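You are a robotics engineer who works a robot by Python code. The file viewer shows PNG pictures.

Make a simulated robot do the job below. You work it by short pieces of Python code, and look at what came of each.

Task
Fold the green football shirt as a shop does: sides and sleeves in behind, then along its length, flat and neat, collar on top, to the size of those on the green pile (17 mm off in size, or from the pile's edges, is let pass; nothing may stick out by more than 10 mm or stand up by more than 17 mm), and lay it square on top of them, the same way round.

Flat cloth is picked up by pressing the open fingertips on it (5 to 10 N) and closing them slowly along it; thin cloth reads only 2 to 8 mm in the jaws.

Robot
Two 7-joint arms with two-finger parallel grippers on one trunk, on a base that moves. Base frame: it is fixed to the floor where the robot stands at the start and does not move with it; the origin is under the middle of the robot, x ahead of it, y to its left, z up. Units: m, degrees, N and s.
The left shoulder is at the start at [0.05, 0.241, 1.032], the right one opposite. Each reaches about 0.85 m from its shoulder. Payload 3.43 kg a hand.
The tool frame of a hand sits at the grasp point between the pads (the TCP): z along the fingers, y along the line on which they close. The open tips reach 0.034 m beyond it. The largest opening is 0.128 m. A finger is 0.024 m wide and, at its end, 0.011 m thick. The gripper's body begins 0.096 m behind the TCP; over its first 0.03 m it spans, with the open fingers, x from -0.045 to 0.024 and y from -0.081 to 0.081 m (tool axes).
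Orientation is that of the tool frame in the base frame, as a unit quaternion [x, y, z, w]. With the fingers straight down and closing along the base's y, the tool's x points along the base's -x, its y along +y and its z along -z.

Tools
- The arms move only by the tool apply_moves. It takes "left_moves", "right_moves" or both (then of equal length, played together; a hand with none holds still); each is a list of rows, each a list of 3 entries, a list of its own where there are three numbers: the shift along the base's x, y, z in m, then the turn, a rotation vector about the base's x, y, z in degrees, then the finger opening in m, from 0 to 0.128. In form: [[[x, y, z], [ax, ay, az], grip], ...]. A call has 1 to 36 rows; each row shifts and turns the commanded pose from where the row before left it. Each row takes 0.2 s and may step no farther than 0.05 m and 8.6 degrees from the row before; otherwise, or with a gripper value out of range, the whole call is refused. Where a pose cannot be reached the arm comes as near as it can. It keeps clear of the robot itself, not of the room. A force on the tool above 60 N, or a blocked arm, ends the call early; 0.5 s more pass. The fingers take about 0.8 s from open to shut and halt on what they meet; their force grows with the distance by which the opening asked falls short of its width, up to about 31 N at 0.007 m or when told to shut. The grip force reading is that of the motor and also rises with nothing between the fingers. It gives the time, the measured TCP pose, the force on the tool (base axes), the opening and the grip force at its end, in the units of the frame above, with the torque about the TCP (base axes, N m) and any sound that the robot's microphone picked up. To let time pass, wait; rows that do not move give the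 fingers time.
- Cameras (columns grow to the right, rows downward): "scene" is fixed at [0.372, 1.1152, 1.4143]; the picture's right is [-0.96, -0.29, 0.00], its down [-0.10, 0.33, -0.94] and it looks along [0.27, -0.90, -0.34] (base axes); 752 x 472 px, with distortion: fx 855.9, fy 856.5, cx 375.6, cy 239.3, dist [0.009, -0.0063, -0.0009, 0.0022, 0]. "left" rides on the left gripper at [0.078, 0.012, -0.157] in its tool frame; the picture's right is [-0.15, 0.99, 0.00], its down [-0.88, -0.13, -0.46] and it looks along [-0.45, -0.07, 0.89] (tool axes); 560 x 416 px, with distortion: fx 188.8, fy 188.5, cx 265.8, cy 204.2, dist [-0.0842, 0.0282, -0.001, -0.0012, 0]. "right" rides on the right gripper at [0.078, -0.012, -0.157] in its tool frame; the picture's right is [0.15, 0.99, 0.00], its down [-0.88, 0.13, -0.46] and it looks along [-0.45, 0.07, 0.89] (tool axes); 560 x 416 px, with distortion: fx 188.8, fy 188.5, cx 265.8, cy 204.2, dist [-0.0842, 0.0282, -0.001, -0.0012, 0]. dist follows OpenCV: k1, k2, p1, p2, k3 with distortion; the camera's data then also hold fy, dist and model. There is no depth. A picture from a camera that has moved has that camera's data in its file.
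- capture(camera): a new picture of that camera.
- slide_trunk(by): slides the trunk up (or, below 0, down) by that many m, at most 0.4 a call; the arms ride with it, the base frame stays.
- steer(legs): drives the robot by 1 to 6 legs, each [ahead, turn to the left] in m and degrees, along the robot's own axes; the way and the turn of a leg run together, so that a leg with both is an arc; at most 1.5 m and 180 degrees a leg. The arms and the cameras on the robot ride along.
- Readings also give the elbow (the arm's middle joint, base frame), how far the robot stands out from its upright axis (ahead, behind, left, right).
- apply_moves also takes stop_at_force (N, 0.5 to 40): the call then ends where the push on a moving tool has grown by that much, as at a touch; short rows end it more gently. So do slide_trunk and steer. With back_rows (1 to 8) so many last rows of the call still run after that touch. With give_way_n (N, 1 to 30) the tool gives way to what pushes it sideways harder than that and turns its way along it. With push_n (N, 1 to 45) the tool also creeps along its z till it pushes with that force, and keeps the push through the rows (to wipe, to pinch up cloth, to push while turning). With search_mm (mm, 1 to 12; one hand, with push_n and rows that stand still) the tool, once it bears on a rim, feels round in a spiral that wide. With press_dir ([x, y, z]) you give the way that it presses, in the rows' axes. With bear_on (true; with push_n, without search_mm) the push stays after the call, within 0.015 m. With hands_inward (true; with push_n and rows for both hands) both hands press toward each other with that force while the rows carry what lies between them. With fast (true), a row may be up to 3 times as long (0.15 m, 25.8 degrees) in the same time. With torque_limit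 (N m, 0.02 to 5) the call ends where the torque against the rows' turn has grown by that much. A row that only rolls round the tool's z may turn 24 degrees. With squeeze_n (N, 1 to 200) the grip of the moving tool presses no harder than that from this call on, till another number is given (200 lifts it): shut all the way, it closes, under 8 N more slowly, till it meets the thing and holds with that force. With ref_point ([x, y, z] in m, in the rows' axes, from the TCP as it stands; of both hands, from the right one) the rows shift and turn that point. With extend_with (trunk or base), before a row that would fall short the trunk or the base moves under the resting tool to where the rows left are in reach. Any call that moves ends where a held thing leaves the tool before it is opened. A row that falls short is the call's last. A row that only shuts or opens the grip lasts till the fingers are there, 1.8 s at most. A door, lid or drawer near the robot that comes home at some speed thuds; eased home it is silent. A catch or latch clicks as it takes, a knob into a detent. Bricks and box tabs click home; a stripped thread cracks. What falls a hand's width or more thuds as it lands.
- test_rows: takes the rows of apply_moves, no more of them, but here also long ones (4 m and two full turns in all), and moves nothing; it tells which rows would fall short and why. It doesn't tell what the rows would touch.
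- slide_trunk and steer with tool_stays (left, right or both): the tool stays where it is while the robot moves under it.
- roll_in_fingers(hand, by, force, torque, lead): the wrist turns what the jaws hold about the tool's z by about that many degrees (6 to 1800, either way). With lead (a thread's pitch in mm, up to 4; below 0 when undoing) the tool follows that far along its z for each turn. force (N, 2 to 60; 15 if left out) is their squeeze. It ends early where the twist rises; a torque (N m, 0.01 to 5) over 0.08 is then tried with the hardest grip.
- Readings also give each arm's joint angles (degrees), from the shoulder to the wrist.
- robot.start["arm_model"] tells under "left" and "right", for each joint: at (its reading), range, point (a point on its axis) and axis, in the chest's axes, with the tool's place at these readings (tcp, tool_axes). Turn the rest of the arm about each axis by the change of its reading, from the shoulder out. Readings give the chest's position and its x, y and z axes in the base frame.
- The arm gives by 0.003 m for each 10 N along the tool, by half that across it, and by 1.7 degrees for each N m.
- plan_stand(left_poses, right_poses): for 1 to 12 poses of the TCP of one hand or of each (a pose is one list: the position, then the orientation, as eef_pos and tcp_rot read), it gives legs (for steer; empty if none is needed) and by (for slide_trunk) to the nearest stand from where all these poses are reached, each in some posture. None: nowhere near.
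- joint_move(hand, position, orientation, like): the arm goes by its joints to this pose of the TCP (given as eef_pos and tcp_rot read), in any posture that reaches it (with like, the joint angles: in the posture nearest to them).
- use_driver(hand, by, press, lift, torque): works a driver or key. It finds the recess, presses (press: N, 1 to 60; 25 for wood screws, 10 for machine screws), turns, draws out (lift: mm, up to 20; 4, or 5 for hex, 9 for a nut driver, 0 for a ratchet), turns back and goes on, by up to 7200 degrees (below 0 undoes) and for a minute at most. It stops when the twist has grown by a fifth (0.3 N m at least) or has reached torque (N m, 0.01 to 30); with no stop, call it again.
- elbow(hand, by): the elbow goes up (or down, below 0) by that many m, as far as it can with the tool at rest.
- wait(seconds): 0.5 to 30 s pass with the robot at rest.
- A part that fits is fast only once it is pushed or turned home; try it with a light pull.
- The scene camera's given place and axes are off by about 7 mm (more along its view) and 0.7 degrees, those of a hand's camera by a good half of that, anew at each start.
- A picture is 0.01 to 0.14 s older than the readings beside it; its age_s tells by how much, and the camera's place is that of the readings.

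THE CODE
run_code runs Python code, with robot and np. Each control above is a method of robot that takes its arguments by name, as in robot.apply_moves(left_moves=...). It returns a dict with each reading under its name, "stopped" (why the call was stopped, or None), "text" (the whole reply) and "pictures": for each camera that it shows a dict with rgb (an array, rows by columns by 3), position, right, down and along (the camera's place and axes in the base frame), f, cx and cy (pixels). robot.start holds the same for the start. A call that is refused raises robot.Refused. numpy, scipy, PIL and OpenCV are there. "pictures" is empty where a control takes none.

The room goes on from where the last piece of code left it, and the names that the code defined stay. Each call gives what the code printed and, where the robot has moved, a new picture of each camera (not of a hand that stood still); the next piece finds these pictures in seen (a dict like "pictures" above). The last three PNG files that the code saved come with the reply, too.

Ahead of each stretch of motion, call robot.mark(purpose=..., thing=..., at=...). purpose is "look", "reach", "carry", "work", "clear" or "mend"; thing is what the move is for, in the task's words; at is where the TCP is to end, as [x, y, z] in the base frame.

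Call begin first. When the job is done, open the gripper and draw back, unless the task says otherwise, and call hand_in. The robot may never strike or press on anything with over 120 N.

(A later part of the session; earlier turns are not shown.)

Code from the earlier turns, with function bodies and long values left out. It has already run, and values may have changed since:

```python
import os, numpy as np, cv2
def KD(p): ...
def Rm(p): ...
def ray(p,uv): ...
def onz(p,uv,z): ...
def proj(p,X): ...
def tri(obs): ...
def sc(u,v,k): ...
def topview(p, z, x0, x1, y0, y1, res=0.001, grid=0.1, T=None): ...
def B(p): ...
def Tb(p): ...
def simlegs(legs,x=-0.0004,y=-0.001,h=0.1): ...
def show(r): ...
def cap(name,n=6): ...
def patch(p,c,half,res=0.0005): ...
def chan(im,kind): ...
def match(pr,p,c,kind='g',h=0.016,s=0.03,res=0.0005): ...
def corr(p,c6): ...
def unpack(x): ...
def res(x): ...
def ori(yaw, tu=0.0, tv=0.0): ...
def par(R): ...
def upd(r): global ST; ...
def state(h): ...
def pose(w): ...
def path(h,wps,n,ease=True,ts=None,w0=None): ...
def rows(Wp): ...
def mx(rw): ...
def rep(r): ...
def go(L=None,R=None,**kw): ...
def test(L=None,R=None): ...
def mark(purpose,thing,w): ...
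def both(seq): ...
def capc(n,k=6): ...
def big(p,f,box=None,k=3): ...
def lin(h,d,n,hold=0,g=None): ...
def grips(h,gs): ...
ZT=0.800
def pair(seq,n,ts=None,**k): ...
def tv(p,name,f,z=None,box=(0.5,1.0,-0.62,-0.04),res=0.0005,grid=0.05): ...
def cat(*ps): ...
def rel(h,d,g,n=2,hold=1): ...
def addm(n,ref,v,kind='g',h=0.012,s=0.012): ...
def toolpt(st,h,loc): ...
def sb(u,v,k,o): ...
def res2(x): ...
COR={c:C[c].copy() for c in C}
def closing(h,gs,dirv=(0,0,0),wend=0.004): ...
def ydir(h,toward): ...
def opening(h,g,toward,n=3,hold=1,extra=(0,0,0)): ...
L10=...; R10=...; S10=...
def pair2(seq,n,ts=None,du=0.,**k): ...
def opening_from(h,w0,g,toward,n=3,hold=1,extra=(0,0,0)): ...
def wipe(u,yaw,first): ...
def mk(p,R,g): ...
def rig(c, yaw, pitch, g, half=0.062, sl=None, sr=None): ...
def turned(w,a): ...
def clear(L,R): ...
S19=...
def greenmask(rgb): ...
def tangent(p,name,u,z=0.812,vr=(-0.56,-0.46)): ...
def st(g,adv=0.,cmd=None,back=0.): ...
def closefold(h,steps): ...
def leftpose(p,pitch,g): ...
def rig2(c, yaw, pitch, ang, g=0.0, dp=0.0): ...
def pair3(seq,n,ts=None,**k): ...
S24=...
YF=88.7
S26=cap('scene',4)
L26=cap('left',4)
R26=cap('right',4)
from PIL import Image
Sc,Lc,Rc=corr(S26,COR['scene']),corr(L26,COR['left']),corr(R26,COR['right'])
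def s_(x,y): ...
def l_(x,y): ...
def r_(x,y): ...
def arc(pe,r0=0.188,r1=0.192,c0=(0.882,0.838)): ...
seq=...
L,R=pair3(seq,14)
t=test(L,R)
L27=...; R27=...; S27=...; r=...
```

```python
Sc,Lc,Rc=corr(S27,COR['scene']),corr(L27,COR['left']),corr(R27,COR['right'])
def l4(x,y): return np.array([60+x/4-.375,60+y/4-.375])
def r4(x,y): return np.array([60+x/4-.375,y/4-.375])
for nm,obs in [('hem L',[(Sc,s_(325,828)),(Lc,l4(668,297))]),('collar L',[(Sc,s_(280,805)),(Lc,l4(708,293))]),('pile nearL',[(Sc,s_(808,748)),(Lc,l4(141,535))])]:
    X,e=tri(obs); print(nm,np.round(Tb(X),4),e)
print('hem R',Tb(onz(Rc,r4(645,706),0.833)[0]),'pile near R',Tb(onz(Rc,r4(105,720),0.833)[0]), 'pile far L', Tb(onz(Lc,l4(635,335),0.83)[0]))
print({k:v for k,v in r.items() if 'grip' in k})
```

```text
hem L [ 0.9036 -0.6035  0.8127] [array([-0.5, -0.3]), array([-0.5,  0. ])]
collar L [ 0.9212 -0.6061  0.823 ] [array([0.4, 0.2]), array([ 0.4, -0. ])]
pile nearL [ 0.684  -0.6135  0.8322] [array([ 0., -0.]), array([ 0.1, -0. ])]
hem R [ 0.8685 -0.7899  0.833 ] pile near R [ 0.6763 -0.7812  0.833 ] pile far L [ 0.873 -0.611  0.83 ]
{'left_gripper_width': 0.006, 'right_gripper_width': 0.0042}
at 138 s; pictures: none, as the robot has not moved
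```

```python
seq=[([0.785,-0.7015,0.972],YF,-48,-38),([0.748,-0.7015,0.942],YF,-52,-52),([0.720,-0.701,0.905],YF,-56,-66),([0.706,-0.7005,0.872],YF,-58,-78)]
L,R=pair3(seq,16)
t=test(L,R); print(mx(rows(L)),mx(rows(R)),round(clear(L,R),3))
if 'every row' in t['text']:
    mark('carry','green football shirt',R[-1])
    r=go(L,R)
    S28=cap('scene',4); L28=cap('left',4); R28=cap('right',4)
    big(S28,'s.png',(170,170,370,300),6)
    big(L28,'l.png',(100,40,400,280),4)
    big(R28,'r.png',(100,0,400,260),4)
```

```text
every row is in reach
(np.float64(0.0133), np.float64(1.2)) (np.float64(0.0142), np.float64(1.26)) 0.018
stopped None t 144.7 base [0.4251, -0.3176, 5.1] chest z 1.0332
  left [ 0.7145 -0.6393  0.8714] [86.5 57.9 -6.2] F [-0.1  0.6  1.2] w 0.0057 gf 4.9 q [129.6, -11.3, -120.7, 112.8, 70.3, -82.3, 51.2] elb [ 0.58 -0.41  1.22]
  right [ 0.6972 -0.7616  0.8742] [93.2 58.   7.9] F [-1.   1.7  0.4] w 0.0042 gf 30.5 q [114.1, 59.8, -121.0, 136.0, -148.9, 44.0, -6.3] elb [ 0.28 -1.01  1.09]
  >> ["left joints allow a turn about the tool's z of: [20.0, -140.0]", "right joints allow a turn about the tool's z of: [280.0, -190.0]"]
at 146 s; pictures: scene, right, left, s.png, l.png, r.png
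```

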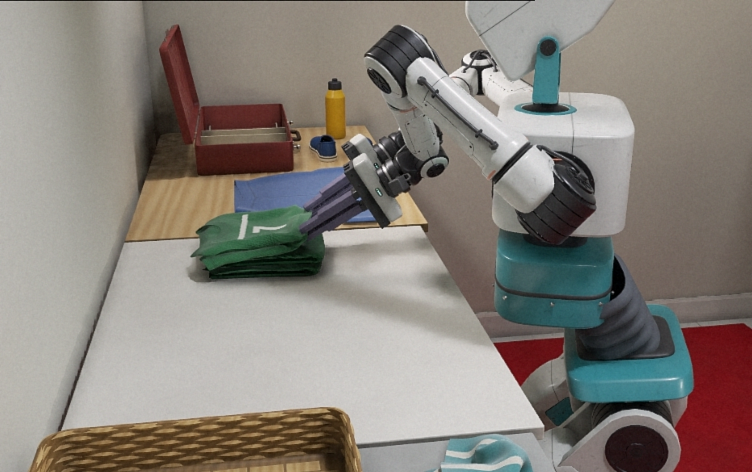

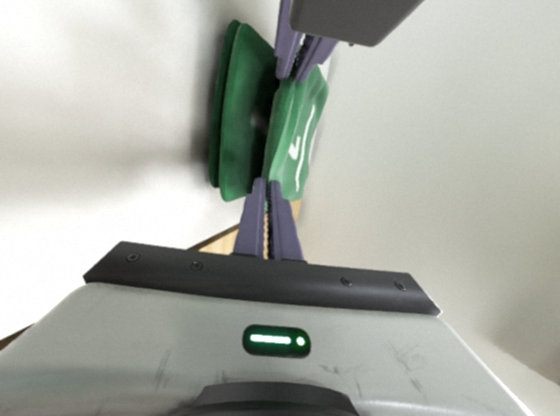

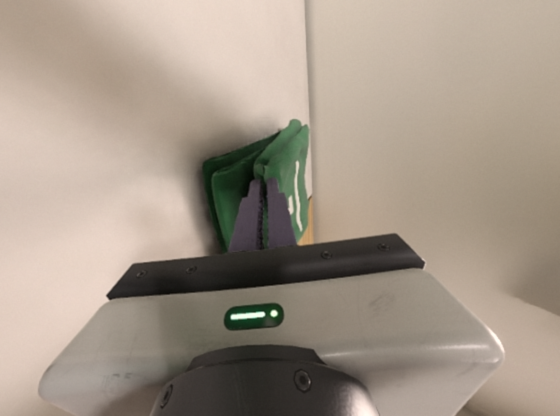

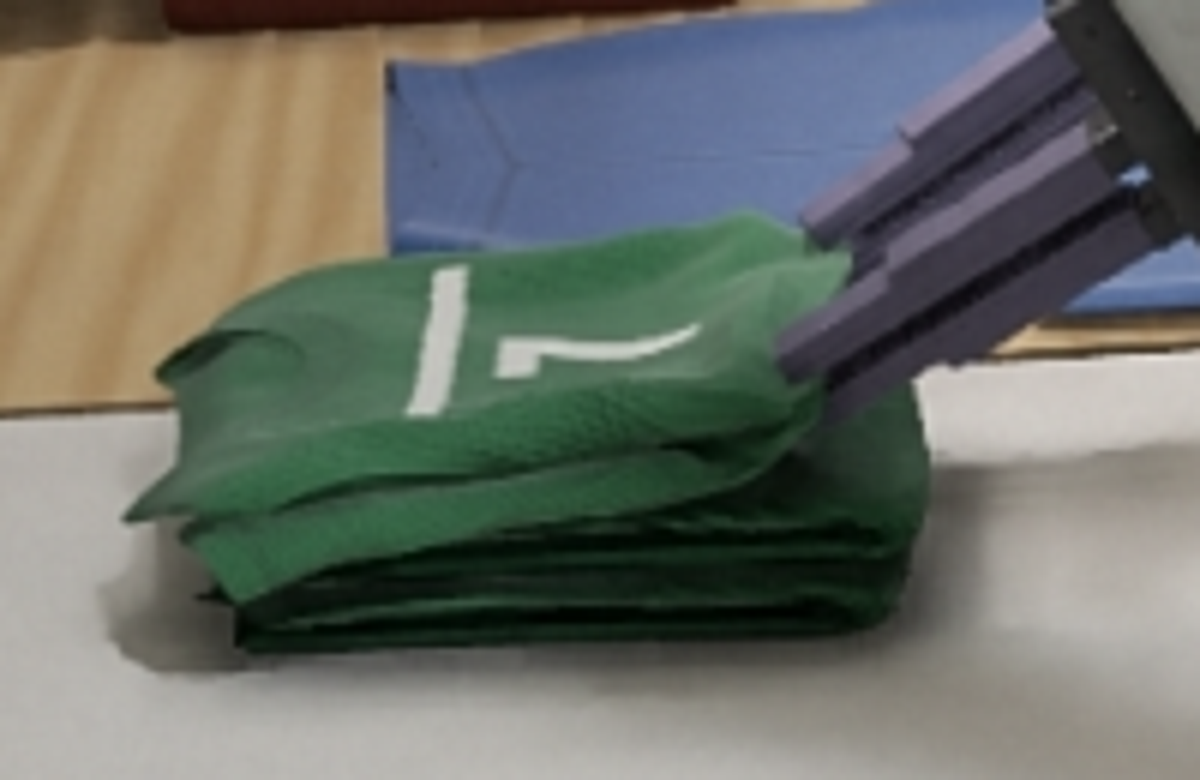

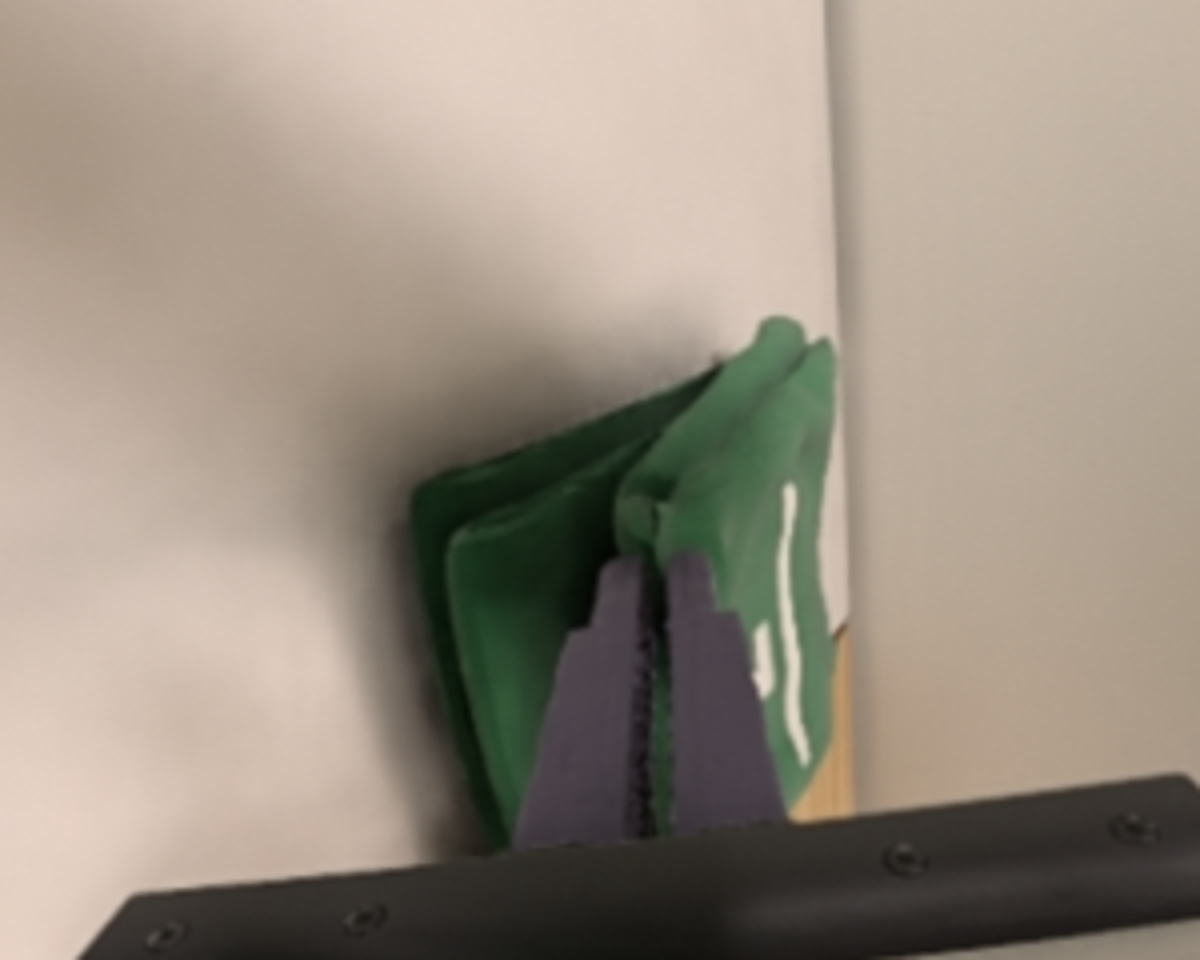

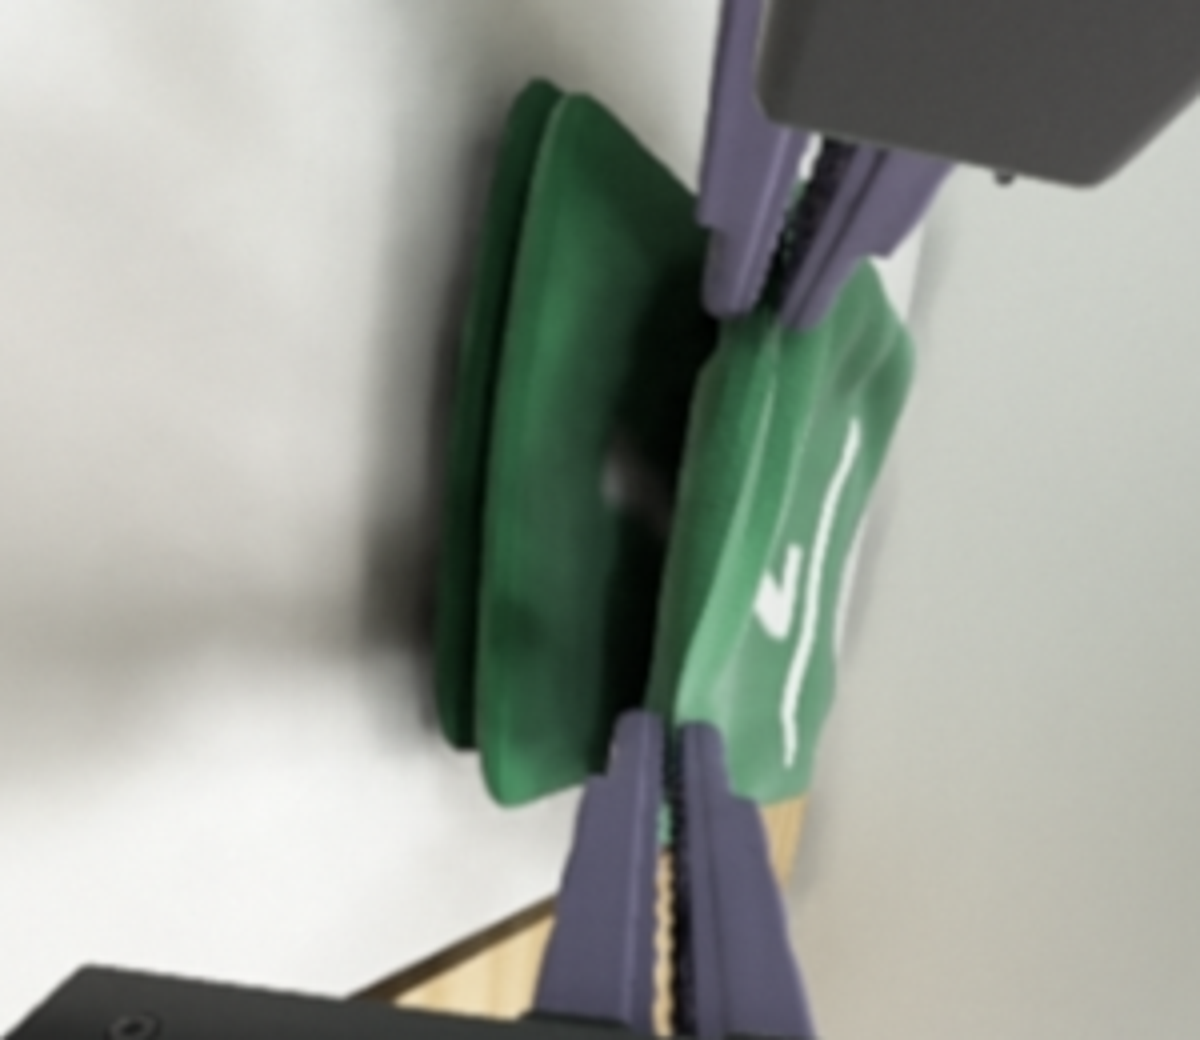

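```python
Sc,Lc,Rc=corr(S28,COR['scene']),corr(L28,COR['left']),corr(R28,COR['right'])
def s6(x,y): return np.array([170+x/6-.417,170+y/6-.417])
def l4(x,y): return np.array([100+x/4-.375,40+y/4-.375])
def r4(x,y): return np.array([100+x/4-.375,y/4-.375])
for nm,obs in [('hem L',[(Sc,s6(215,570)),(Lc,l4(780,317))]),('collar L',[(Sc,s6(185,520)),(Lc,l4(826,337))]),('pile nearL',[(Sc,s6(915,522)),(Lc,l4(452,535)),(Rc,r4(570,95))]),
   ('bar L',[(Sc,s6(425,415)),(Lc,l4(790,485)),(Rc,r4(857,418))]),('bar R',[(Sc,s6(450,267)),(Lc,l4(806,767)),(Rc,r4(788,767))]),('7 foot',[(Sc,s6(698,325))]*1+[(Rc,r4(760,600))])]:
    X,e=tri(obs); print(nm,np.round(Tb(X),4),e)
for nm,uv,vv in [('neck L',s6(122,520),-0.66),('neck R',s6(155,375),-0.745),('hem L a',s6(183,535),-0.615),('hem L b',s6(245,603),-0.605),('fold mid',s6(850,255),-0.70),('fold L',s6(822,400),-0.615),('pile neck',s6(197,597),-0.66),('pile corner',s6(235,625),-0.613)]:
    d=ray(Sc,uv)[0]; o=np.array(Sc['position']); a=Tb(o); b=Tb(o+d)-a; print(nm,np.round(a+b*(vv-a[1])/b[1],4))
big(L28,'l.png',(230,100,330,200),10)
big(R28,'r.png',(240,40,350,220),6)
```

```text
hem L [ 0.8925 -0.5987  0.8352] [array([0.3, 0.8]), array([0.8, 0.2])]
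collar L [ 0.9014 -0.6092  0.8501] [array([-0.2, -0.6]), array([-0.6, -0.1])]
pile nearL [ 0.6839 -0.6113  0.8323] [array([-0.3,  0.4]), array([1.6, 1.2]), array([-1. , -2.3])]
bar L [ 0.829  -0.6514  0.862 ] [array([0.1, 0.1]), array([0.7, 0. ]), array([-0.5, -0.1])]
bar R [ 0.8187 -0.7899  0.8643] [array([ 0.2, -0.7]), array([ 0.3, -0.8]), array([-1. ,  0.2])]
7 foot [ 0.7436 -0.7175  0.8682] [array([-1.1, -2.4]), array([-3.6, -2. ])]
neck L [ 0.923  -0.66    0.8306]
neck R [ 0.9148 -0.745   0.8468]
hem L a [ 0.9024 -0.615   0.842 ]
hem L b [ 0.8853 -0.605   0.823 ]
fold mid [ 0.6936 -0.7     0.8899]
fold L [ 0.7102 -0.615   0.8731]
pile neck [ 0.9023 -0.66    0.8036]
pile corner [ 0.8891 -0.613   0.8128]
at 146 s; pictures: l.png, r.png
```

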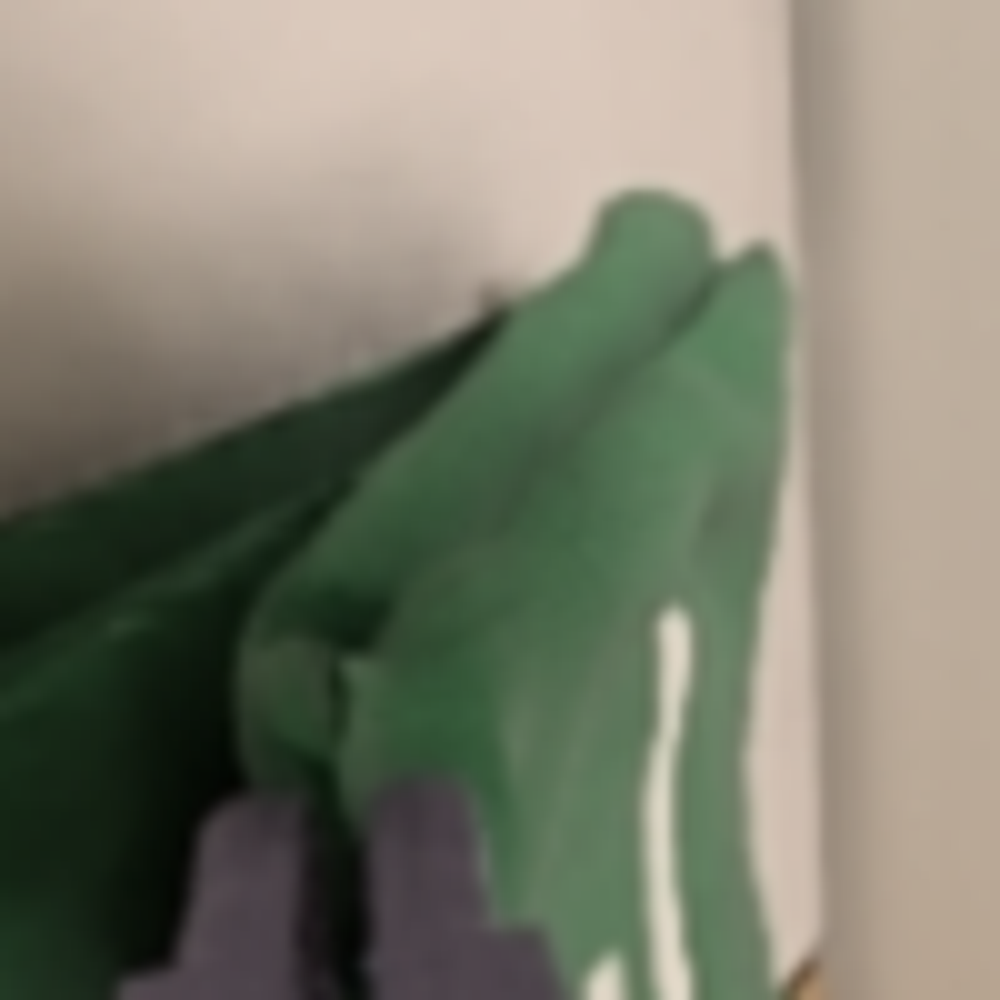

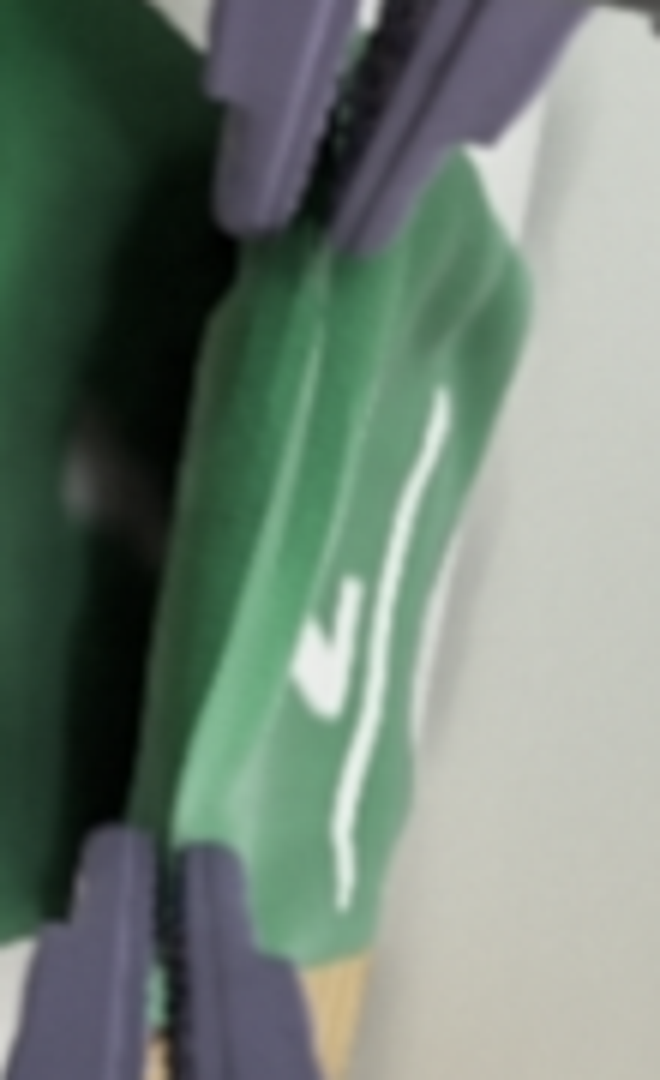

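```python
S7,L7,R7=corr(S27,COR['scene']),corr(L27,COR['left']),corr(R27,COR['right'])
a4=lambda x,y: np.array([60+x/4-.375,60+y/4-.375]); b4=lambda x,y: np.array([60+x/4-.375,y/4-.375])
for nm,obs in [('pile bar L',[(S7,s_(558,738)),(L7,a4(502,447)),(R7,b4(500,255))]),('pile bar R',[(S7,s_(565,645)),(L7,a4(592,715)),(R7,b4(482,662))]),('pile 7 foot',[(S7,s_(740,695)),(L7,a4(335,675)),(R7,b4(190,392))])]:
    X,e=tri(obs); print(nm,np.round(Tb(X),4),e)
print('cams',Tb(Lc['position']),Tb(Rc['position']))
def onu(p,uv,u):
    d=ray(p,uv)[0]; o=np.array(p['position']); a=Tb(o); b=Tb(o+d)-a; return np.round(a+b*(u-a[0])/b[0],4)
r6=lambda x,y: np.array([240+x/6-.417,40+y/6-.417])
for uv in [(300,968),(365,955),(412,800),(530,290),(462,148)]:
    print(uv,[onu(Rc,r6(*uv),u) for u in (0.78,0.83,0.88,0.91)])
# overlay of the pile's outline at several heights
from PIL import ImageDraw
def overlay(p,f,box,k,polys):
    im=Image.fromarray(p['rgb'][box[1]:box[3],box[0]:box[2]]).resize(((box[2]-box[0])*k,(box[3]-box[1])*k),Image.BICUBIC); d=ImageDraw.Draw(im)
    for P,col in polys:
        P=np.array(P,float); Q=np.vstack([np.linspace(P[i],P[i+1],20) for i in range(len(P)-1)])
        uv=(proj(p,[B(q) for q in Q])-np.array(box[:2])+0.5)*k
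        d.line([tuple(x) for x in uv],fill=col,width=1)
    im.save(f)
def pilebox(z,m=0.): return [(0.671-m,-0.6095+m,z),(0.889+m,-0.6139+m,z),(0.889+m,-0.7899-m,z),(0.671-m,-0.7855-m,z),(0.671-m,-0.6095+m,z)]
polys=[(pilebox(0.833),(255,0,0)),(pilebox(0.86),(0,0,255))]
overlay(Rc,'r.png',(190,0,350,220),5,polys); overlay(Lc,'l.png',(190,100,330,270),6,polys); overlay(Sc,'s.png',(170,170,370,300),6,polys)
```

```text
pile bar L [ 0.7973 -0.6284  0.8401] [array([-0.2, -0.7]), array([-0.8, -1.2]), array([-0.2,  1.3])]
pile bar R [ 0.7901 -0.7669  0.8348] [array([-0.5, -0.5]), array([ 0.1, -0.6]), array([-1.2,  0.2])]
pile 7 foot [ 0.7088 -0.686   0.833 ] [array([ 0.3, -0.2]), array([ 0.3, -0.7]), array([-0.3,  0.4])]
cams [ 0.5618 -0.5412  0.9822] [ 0.5246 -0.7048  0.9703]
(300, 968) [array([ 0.78  , -0.7955,  0.8717]), array([ 0.83  , -0.8132,  0.8523]), array([ 0.88 , -0.831,  0.833]), array([ 0.91  , -0.8417,  0.8214])]
(365, 955) [array([ 0.78  , -0.7872,  0.8877]), array([ 0.83  , -0.8033,  0.8715]), array([ 0.88  , -0.8195,  0.8553]), array([ 0.91  , -0.8291,  0.8456])]
(412, 800) [array([ 0.78  , -0.7478,  0.8912]), array([ 0.83  , -0.7562,  0.8757]), array([ 0.88  , -0.7646,  0.8602]), array([ 0.91  , -0.7696,  0.8509])]
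(530, 290) [array([ 0.78  , -0.6407,  0.894 ]), array([ 0.83  , -0.6282,  0.8791]), array([ 0.88  , -0.6157,  0.8642]), array([ 0.91  , -0.6081,  0.8552])]
(462, 148) [array([ 0.78  , -0.6146,  0.8741]), array([ 0.83  , -0.597 ,  0.8552]), array([ 0.88  , -0.5794,  0.8364]), array([ 0.91  , -0.5688,  0.8251])]
at 146 s; pictures: r.png, l.png, s.png
```

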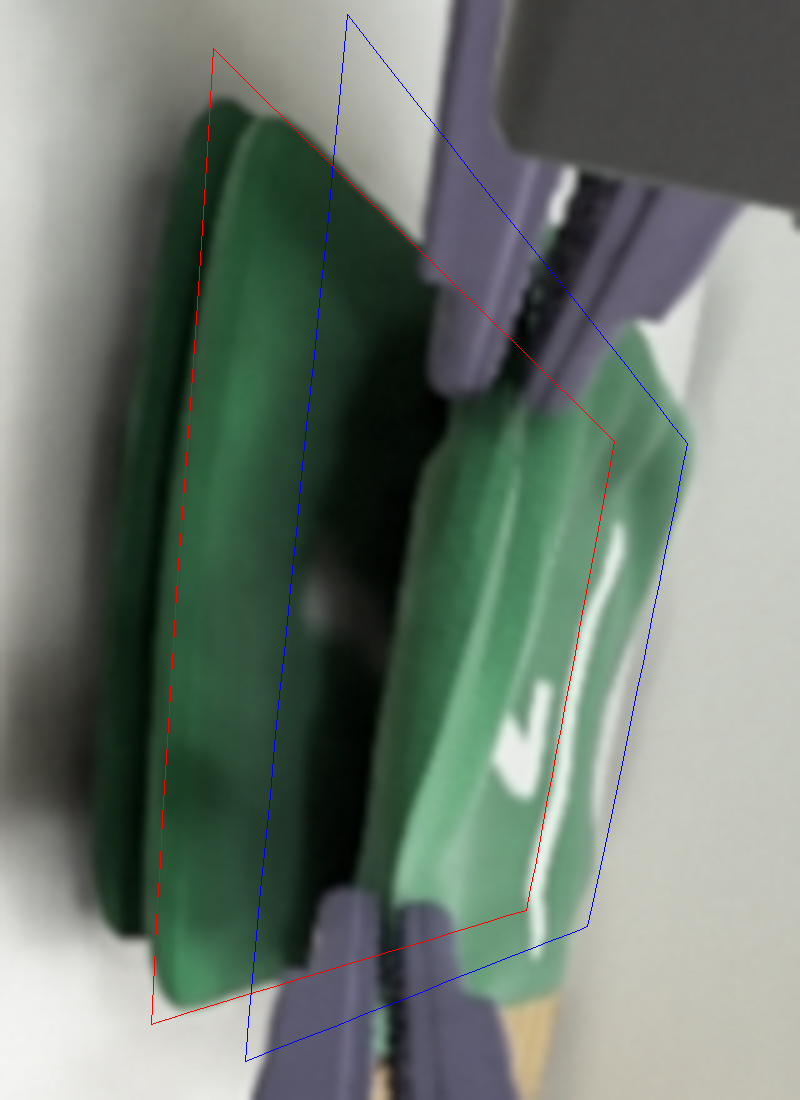

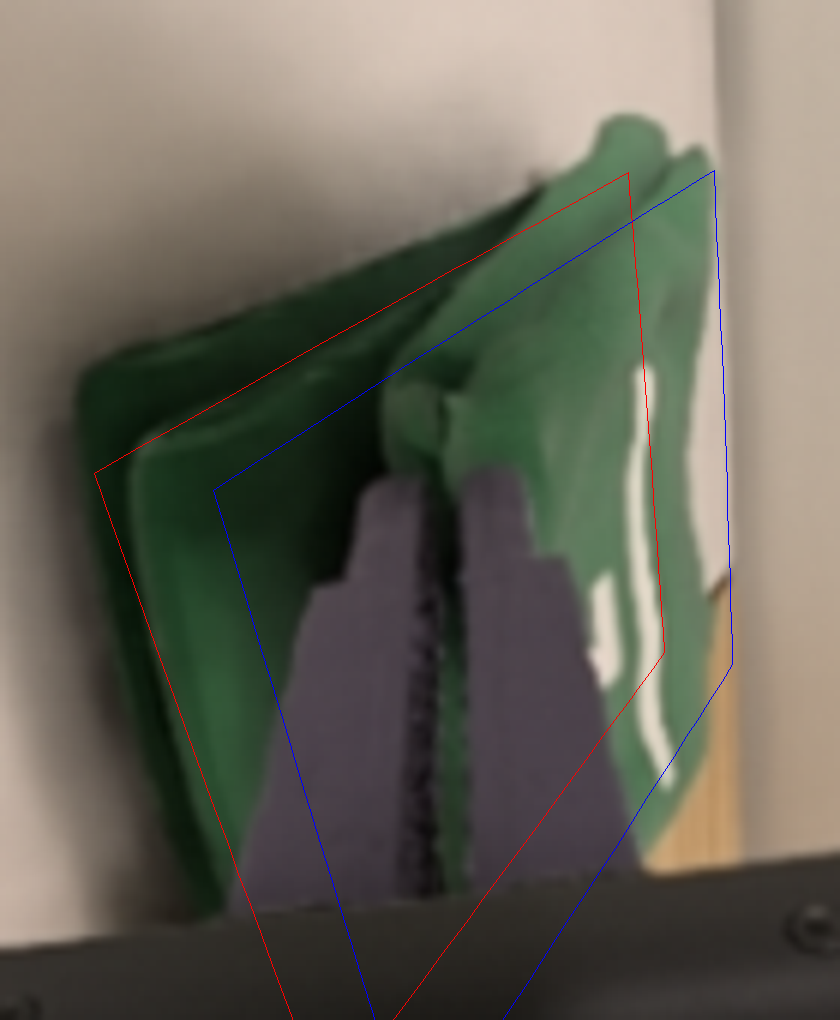

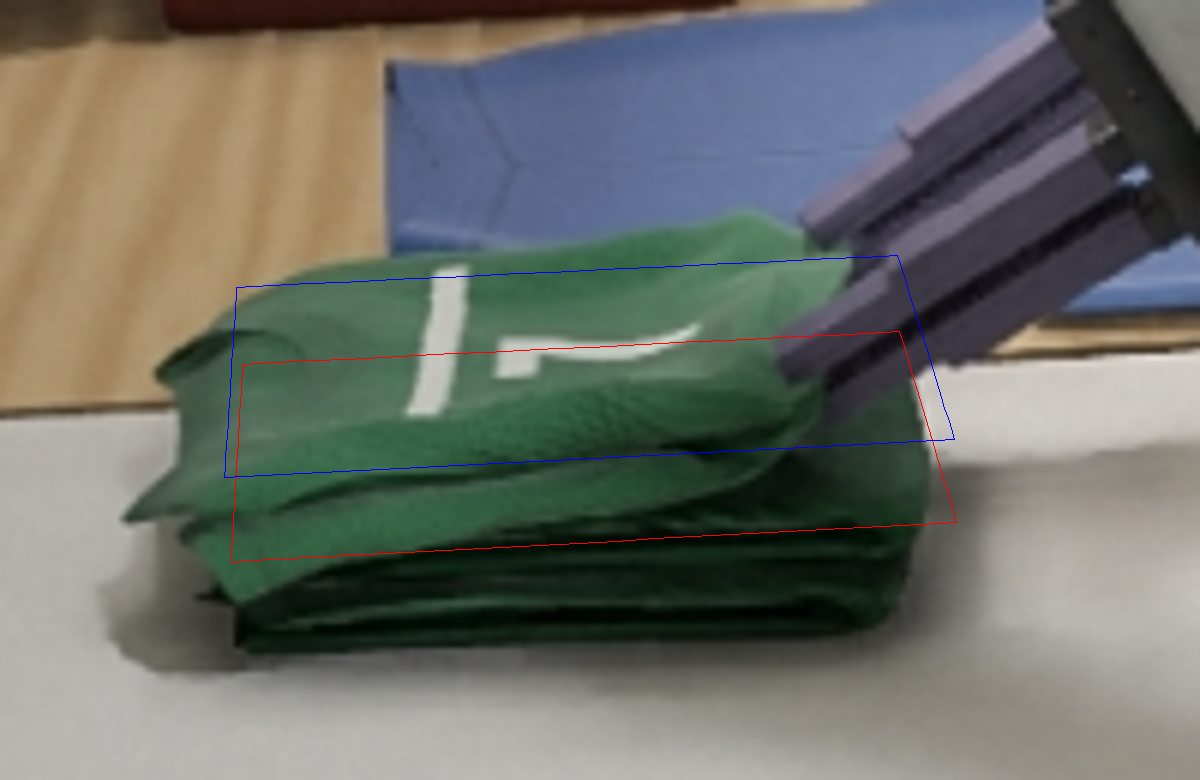

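```python
names=[k for k,v in globals().items() if isinstance(v,dict) and 'rgb' in v]
print(names)
ss=[k for k in names if k[0]=='S' and k[1:].isdigit()]
ss.sort(key=lambda k:int(k[1:]))
W=Image.new('RGB',(5*330,((len(ss)+4)//5)*260))
for i,k in enumerate(ss):
    im=Image.fromarray(globals()[k]['rgb'][180:440,100:430]); d=ImageDraw.Draw(im); d.text((3,3),k,fill=(255,0,0)); W.paste(im,((i%5)*330,(i//5)*260))
W.save('all.png')
```

```text
['p', 'S', 'Rr', 'Ll', 'S1', 'R1', 'L1', 'R1c', 'L1c', 'S1c', 'L2', 'R2', 'L3', 'R3', 'S4', 'L4', 'R4', 'S5', 'L5', 'R5', 'L6', 'R6', 'L7', 'R7', 'S7', 'S8', 'L8', 'R8', 'S9', 'L9', 'R9', 'S10', 'L10', 'R10', 'L11', 'R11', 'L12', 'R12', 'S12', 'S13', 'L13', 'R13', 'S14', 'L14', 'R14', 'S15', 'L15', 'R15', 'S16', 'L16', 'R16', 'S17', 'L17', 'R17', 'S18', 'L18', 'R18', 'S19', 'L19', 'R19', 'L20', 'R20', 'L21', 'R21', 'S21', 'L22', 'R22', 'L23', 'R23', 'S23', 'S24', 'L24', 'R24', 'S25', 'L25', 'R25', 'S26', 'L26', 'R26', 'Sc', 'Lc', 'Rc', 'S27', 'L27', 'R27', 'S28', 'L28', 'R28']
at 146 s; pictures: all.png
```

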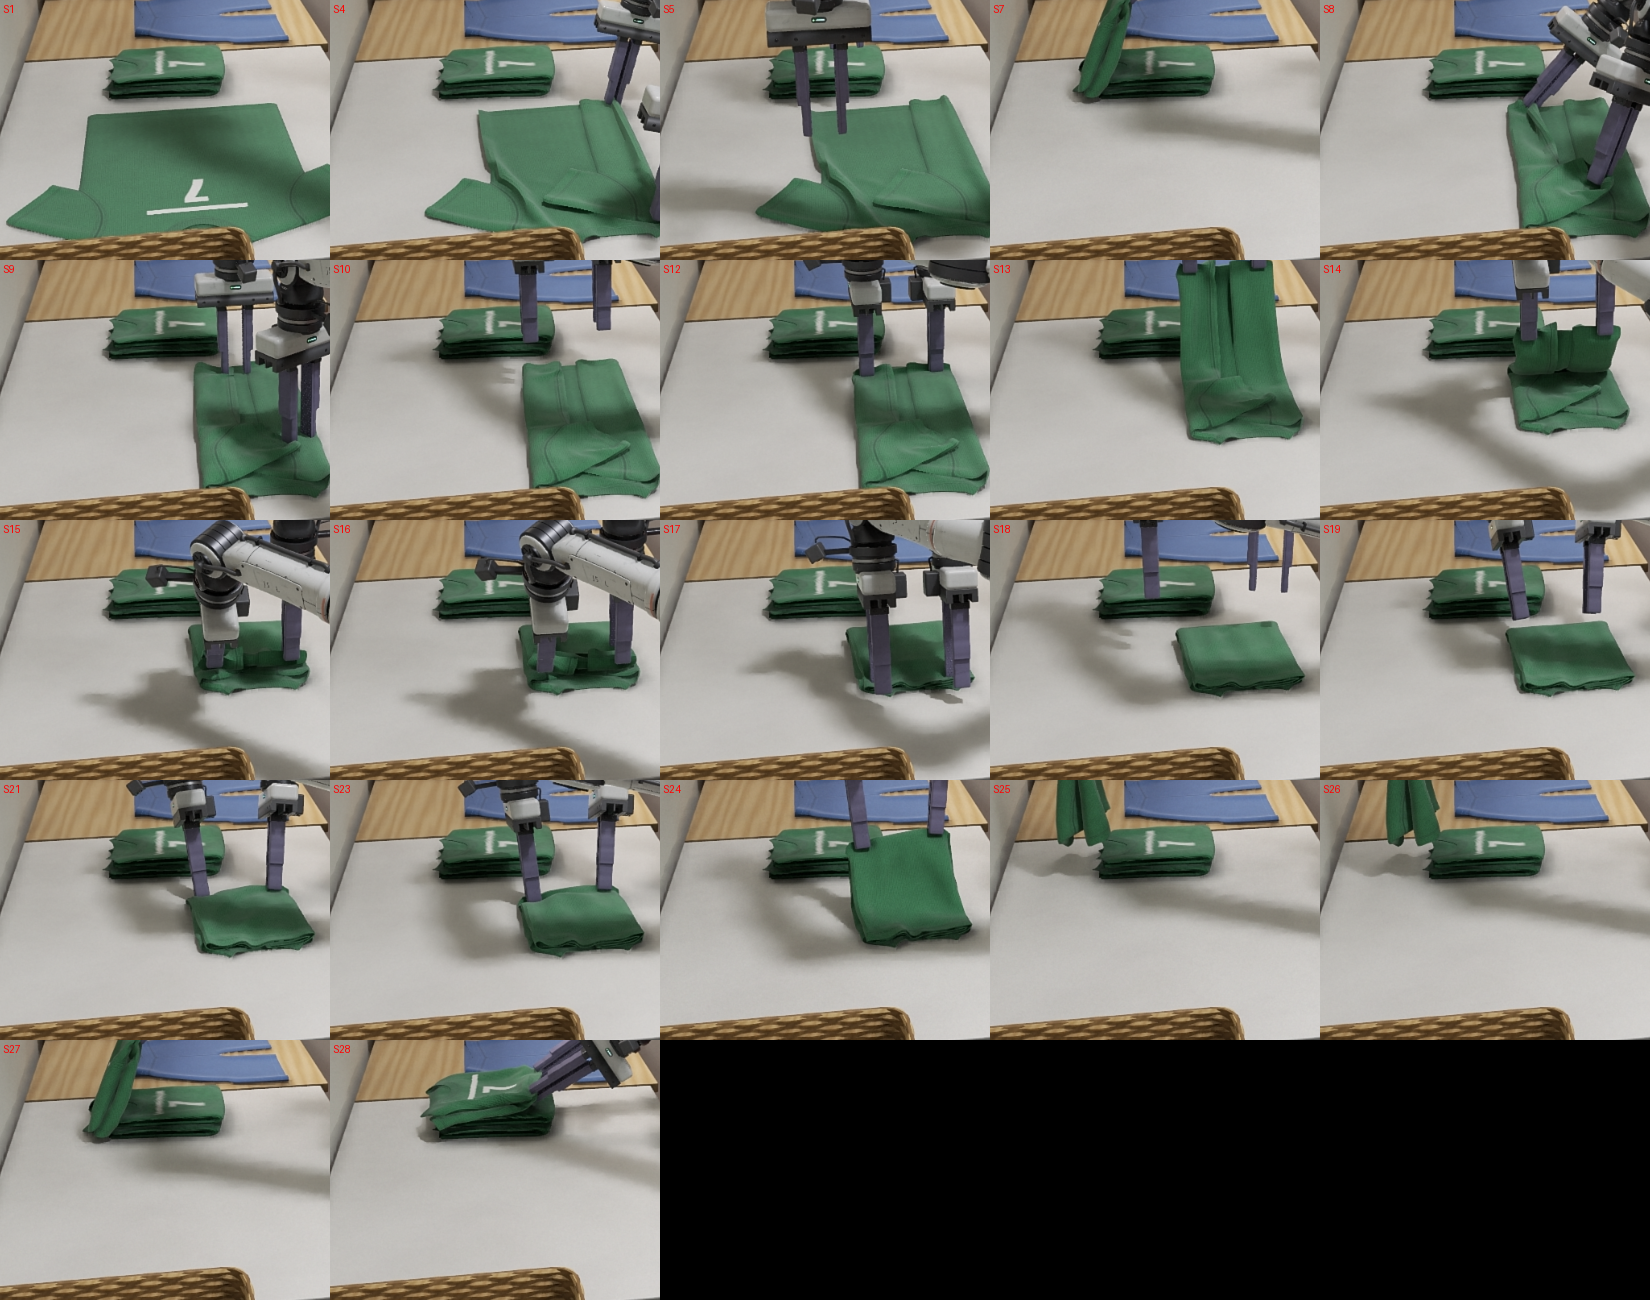

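```python
box=(0.45,0.85,-0.60,-0.08)
ims=[]
for p,n in ((S10,'scene'),(L10,'left'),(R10,'right')):
    ims.append(Image.fromarray(topview(corr(p,COR[n]),ZT+0.008,*box,res=0.0007,grid=0.05,T=B)))
W=Image.new('RGB',(ims[0].width*2,ims[0].height*2))
for i,im in enumerate(ims): W.paste(im,((i%2)*im.width,(i//2)*im.height))
W.paste(Image.fromarray(topview(corr(S19,COR['scene']),ZT+0.015,*box,res=0.0007,grid=0.05,T=B)),(im.width,im.height))
W.save('all.png')
big(S10,'s.png',(270,260,450,430),6)
big(S24,'s2.png',(270,200,450,370),6)
```

```text
at 146 s; pictures: all.png, s.png, s2.png
```

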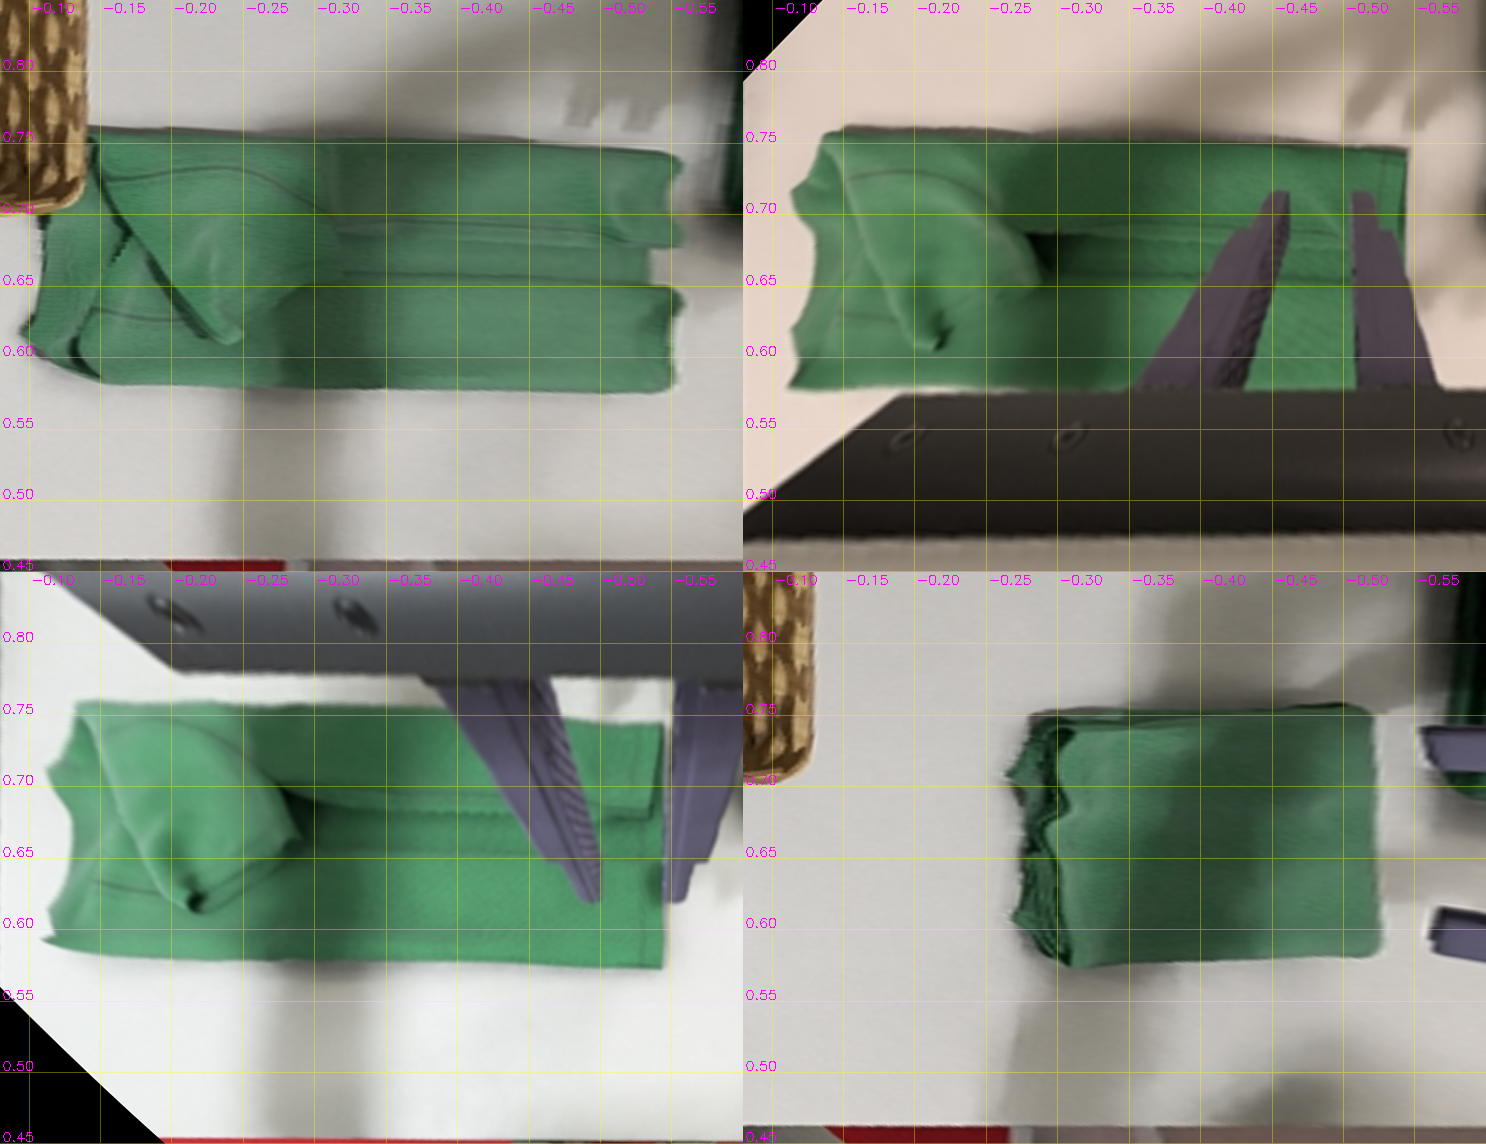

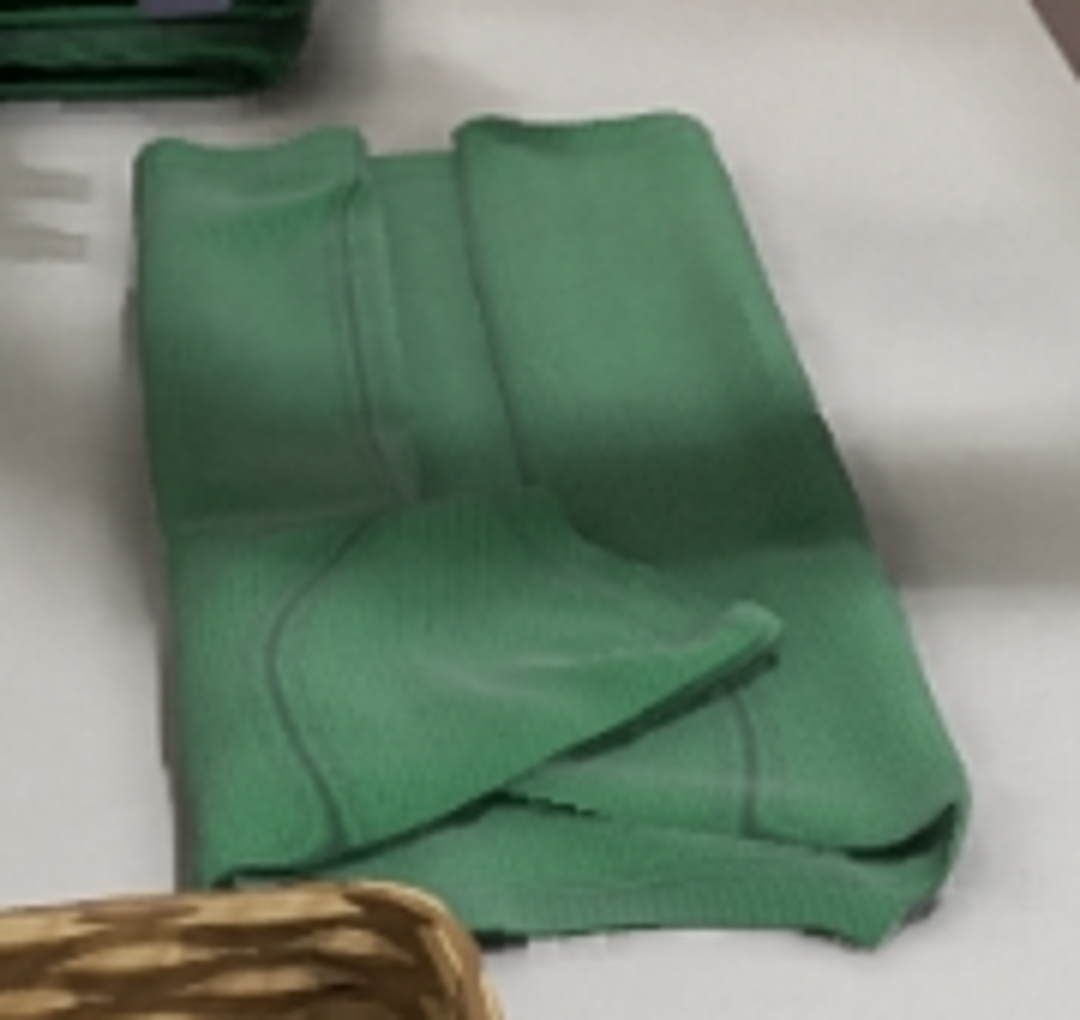

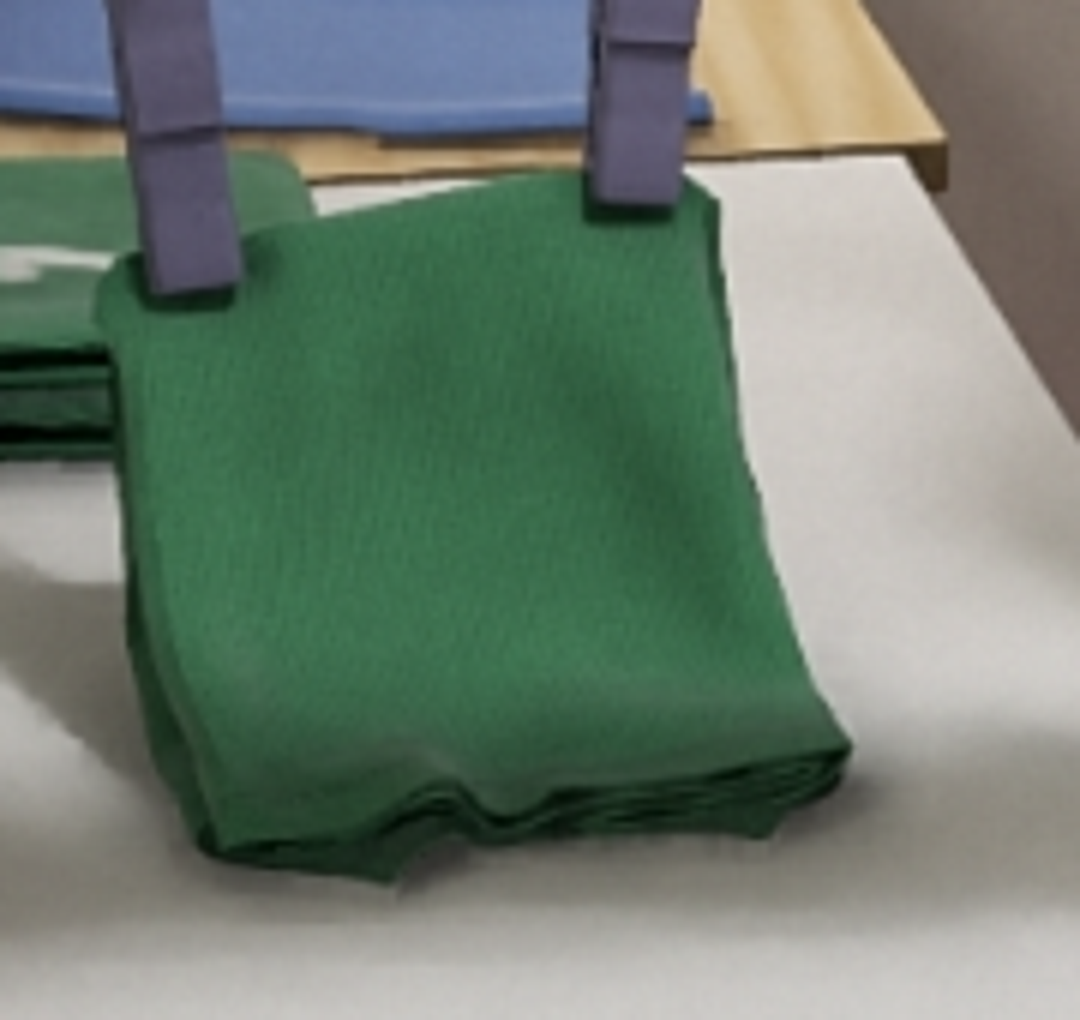

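```python
seq=[([0.692,-0.6995,0.862],YF+0.6,-59,-84),([0.682,-0.699,0.850],YF+1.2,-60,-88)]
L,R=pair3(seq,7)
t=test(L,R); print(mx(rows(L)),mx(rows(R)),round(clear(L,R),3),L[-1],R[-1])
if 'every row' in t['text']:
    mark('carry','green football shirt',R[-1])
    r=go(L,R)
    S29=cap('scene',4); L29=cap('left',4); R29=cap('right',4)
    Sc,Lc,Rc=corr(S29,COR['scene']),corr(L29,COR['left']),corr(R29,COR['right'])
    polys=[(pilebox(0.833),(255,0,0)),(pilebox(0.855),(0,0,255))]
    overlay(Rc,'r.png',(190,0,350,220),5,polys); overlay(Lc,'l.png',(190,100,330,270),6,polys); overlay(Sc,'s.png',(170,170,370,300),6,polys)
```

```text
every row is in reach
(np.float64(0.0076), np.float64(0.51)) (np.float64(0.0073), np.float64(0.51)) 0.017 [ 0.6889 -0.6374  0.8498 87.59   59.8771 -4.94    0.    ] [ 0.6751 -0.7606  0.8502 94.5238 59.5592  9.5588  0.    ]
stopped None t 147.7 base [0.4252, -0.3176, 5.1] chest z 1.0327
  left [ 0.6892 -0.6371  0.8511] [87.8 60.4 -4.7] F [-0.4  1.1  4.9] w 0.0057 gf 5.0 q [121.3, -14.2, -117.8, 113.1, 66.4, -93.5, 55.5] elb [ 0.59 -0.44  1.18]
  right [ 0.6753 -0.7602  0.8505] [94.9 59.6 10. ] F [-0.4 -1.4  3.2] w 0.0042 gf 30.9 q [104.5, 65.7, -118.2, 139.6, -159.2, 43.3, -6.5] elb [ 0.25 -1.02  1.06]
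  >> ["left joints allow a turn about the tool's z of: [10.0, -130.0]", "right joints allow a turn about the tool's z of: [270.0, -170.0]"]
at 148 s; pictures: scene, right, left, r.png, l.png, s.png
```

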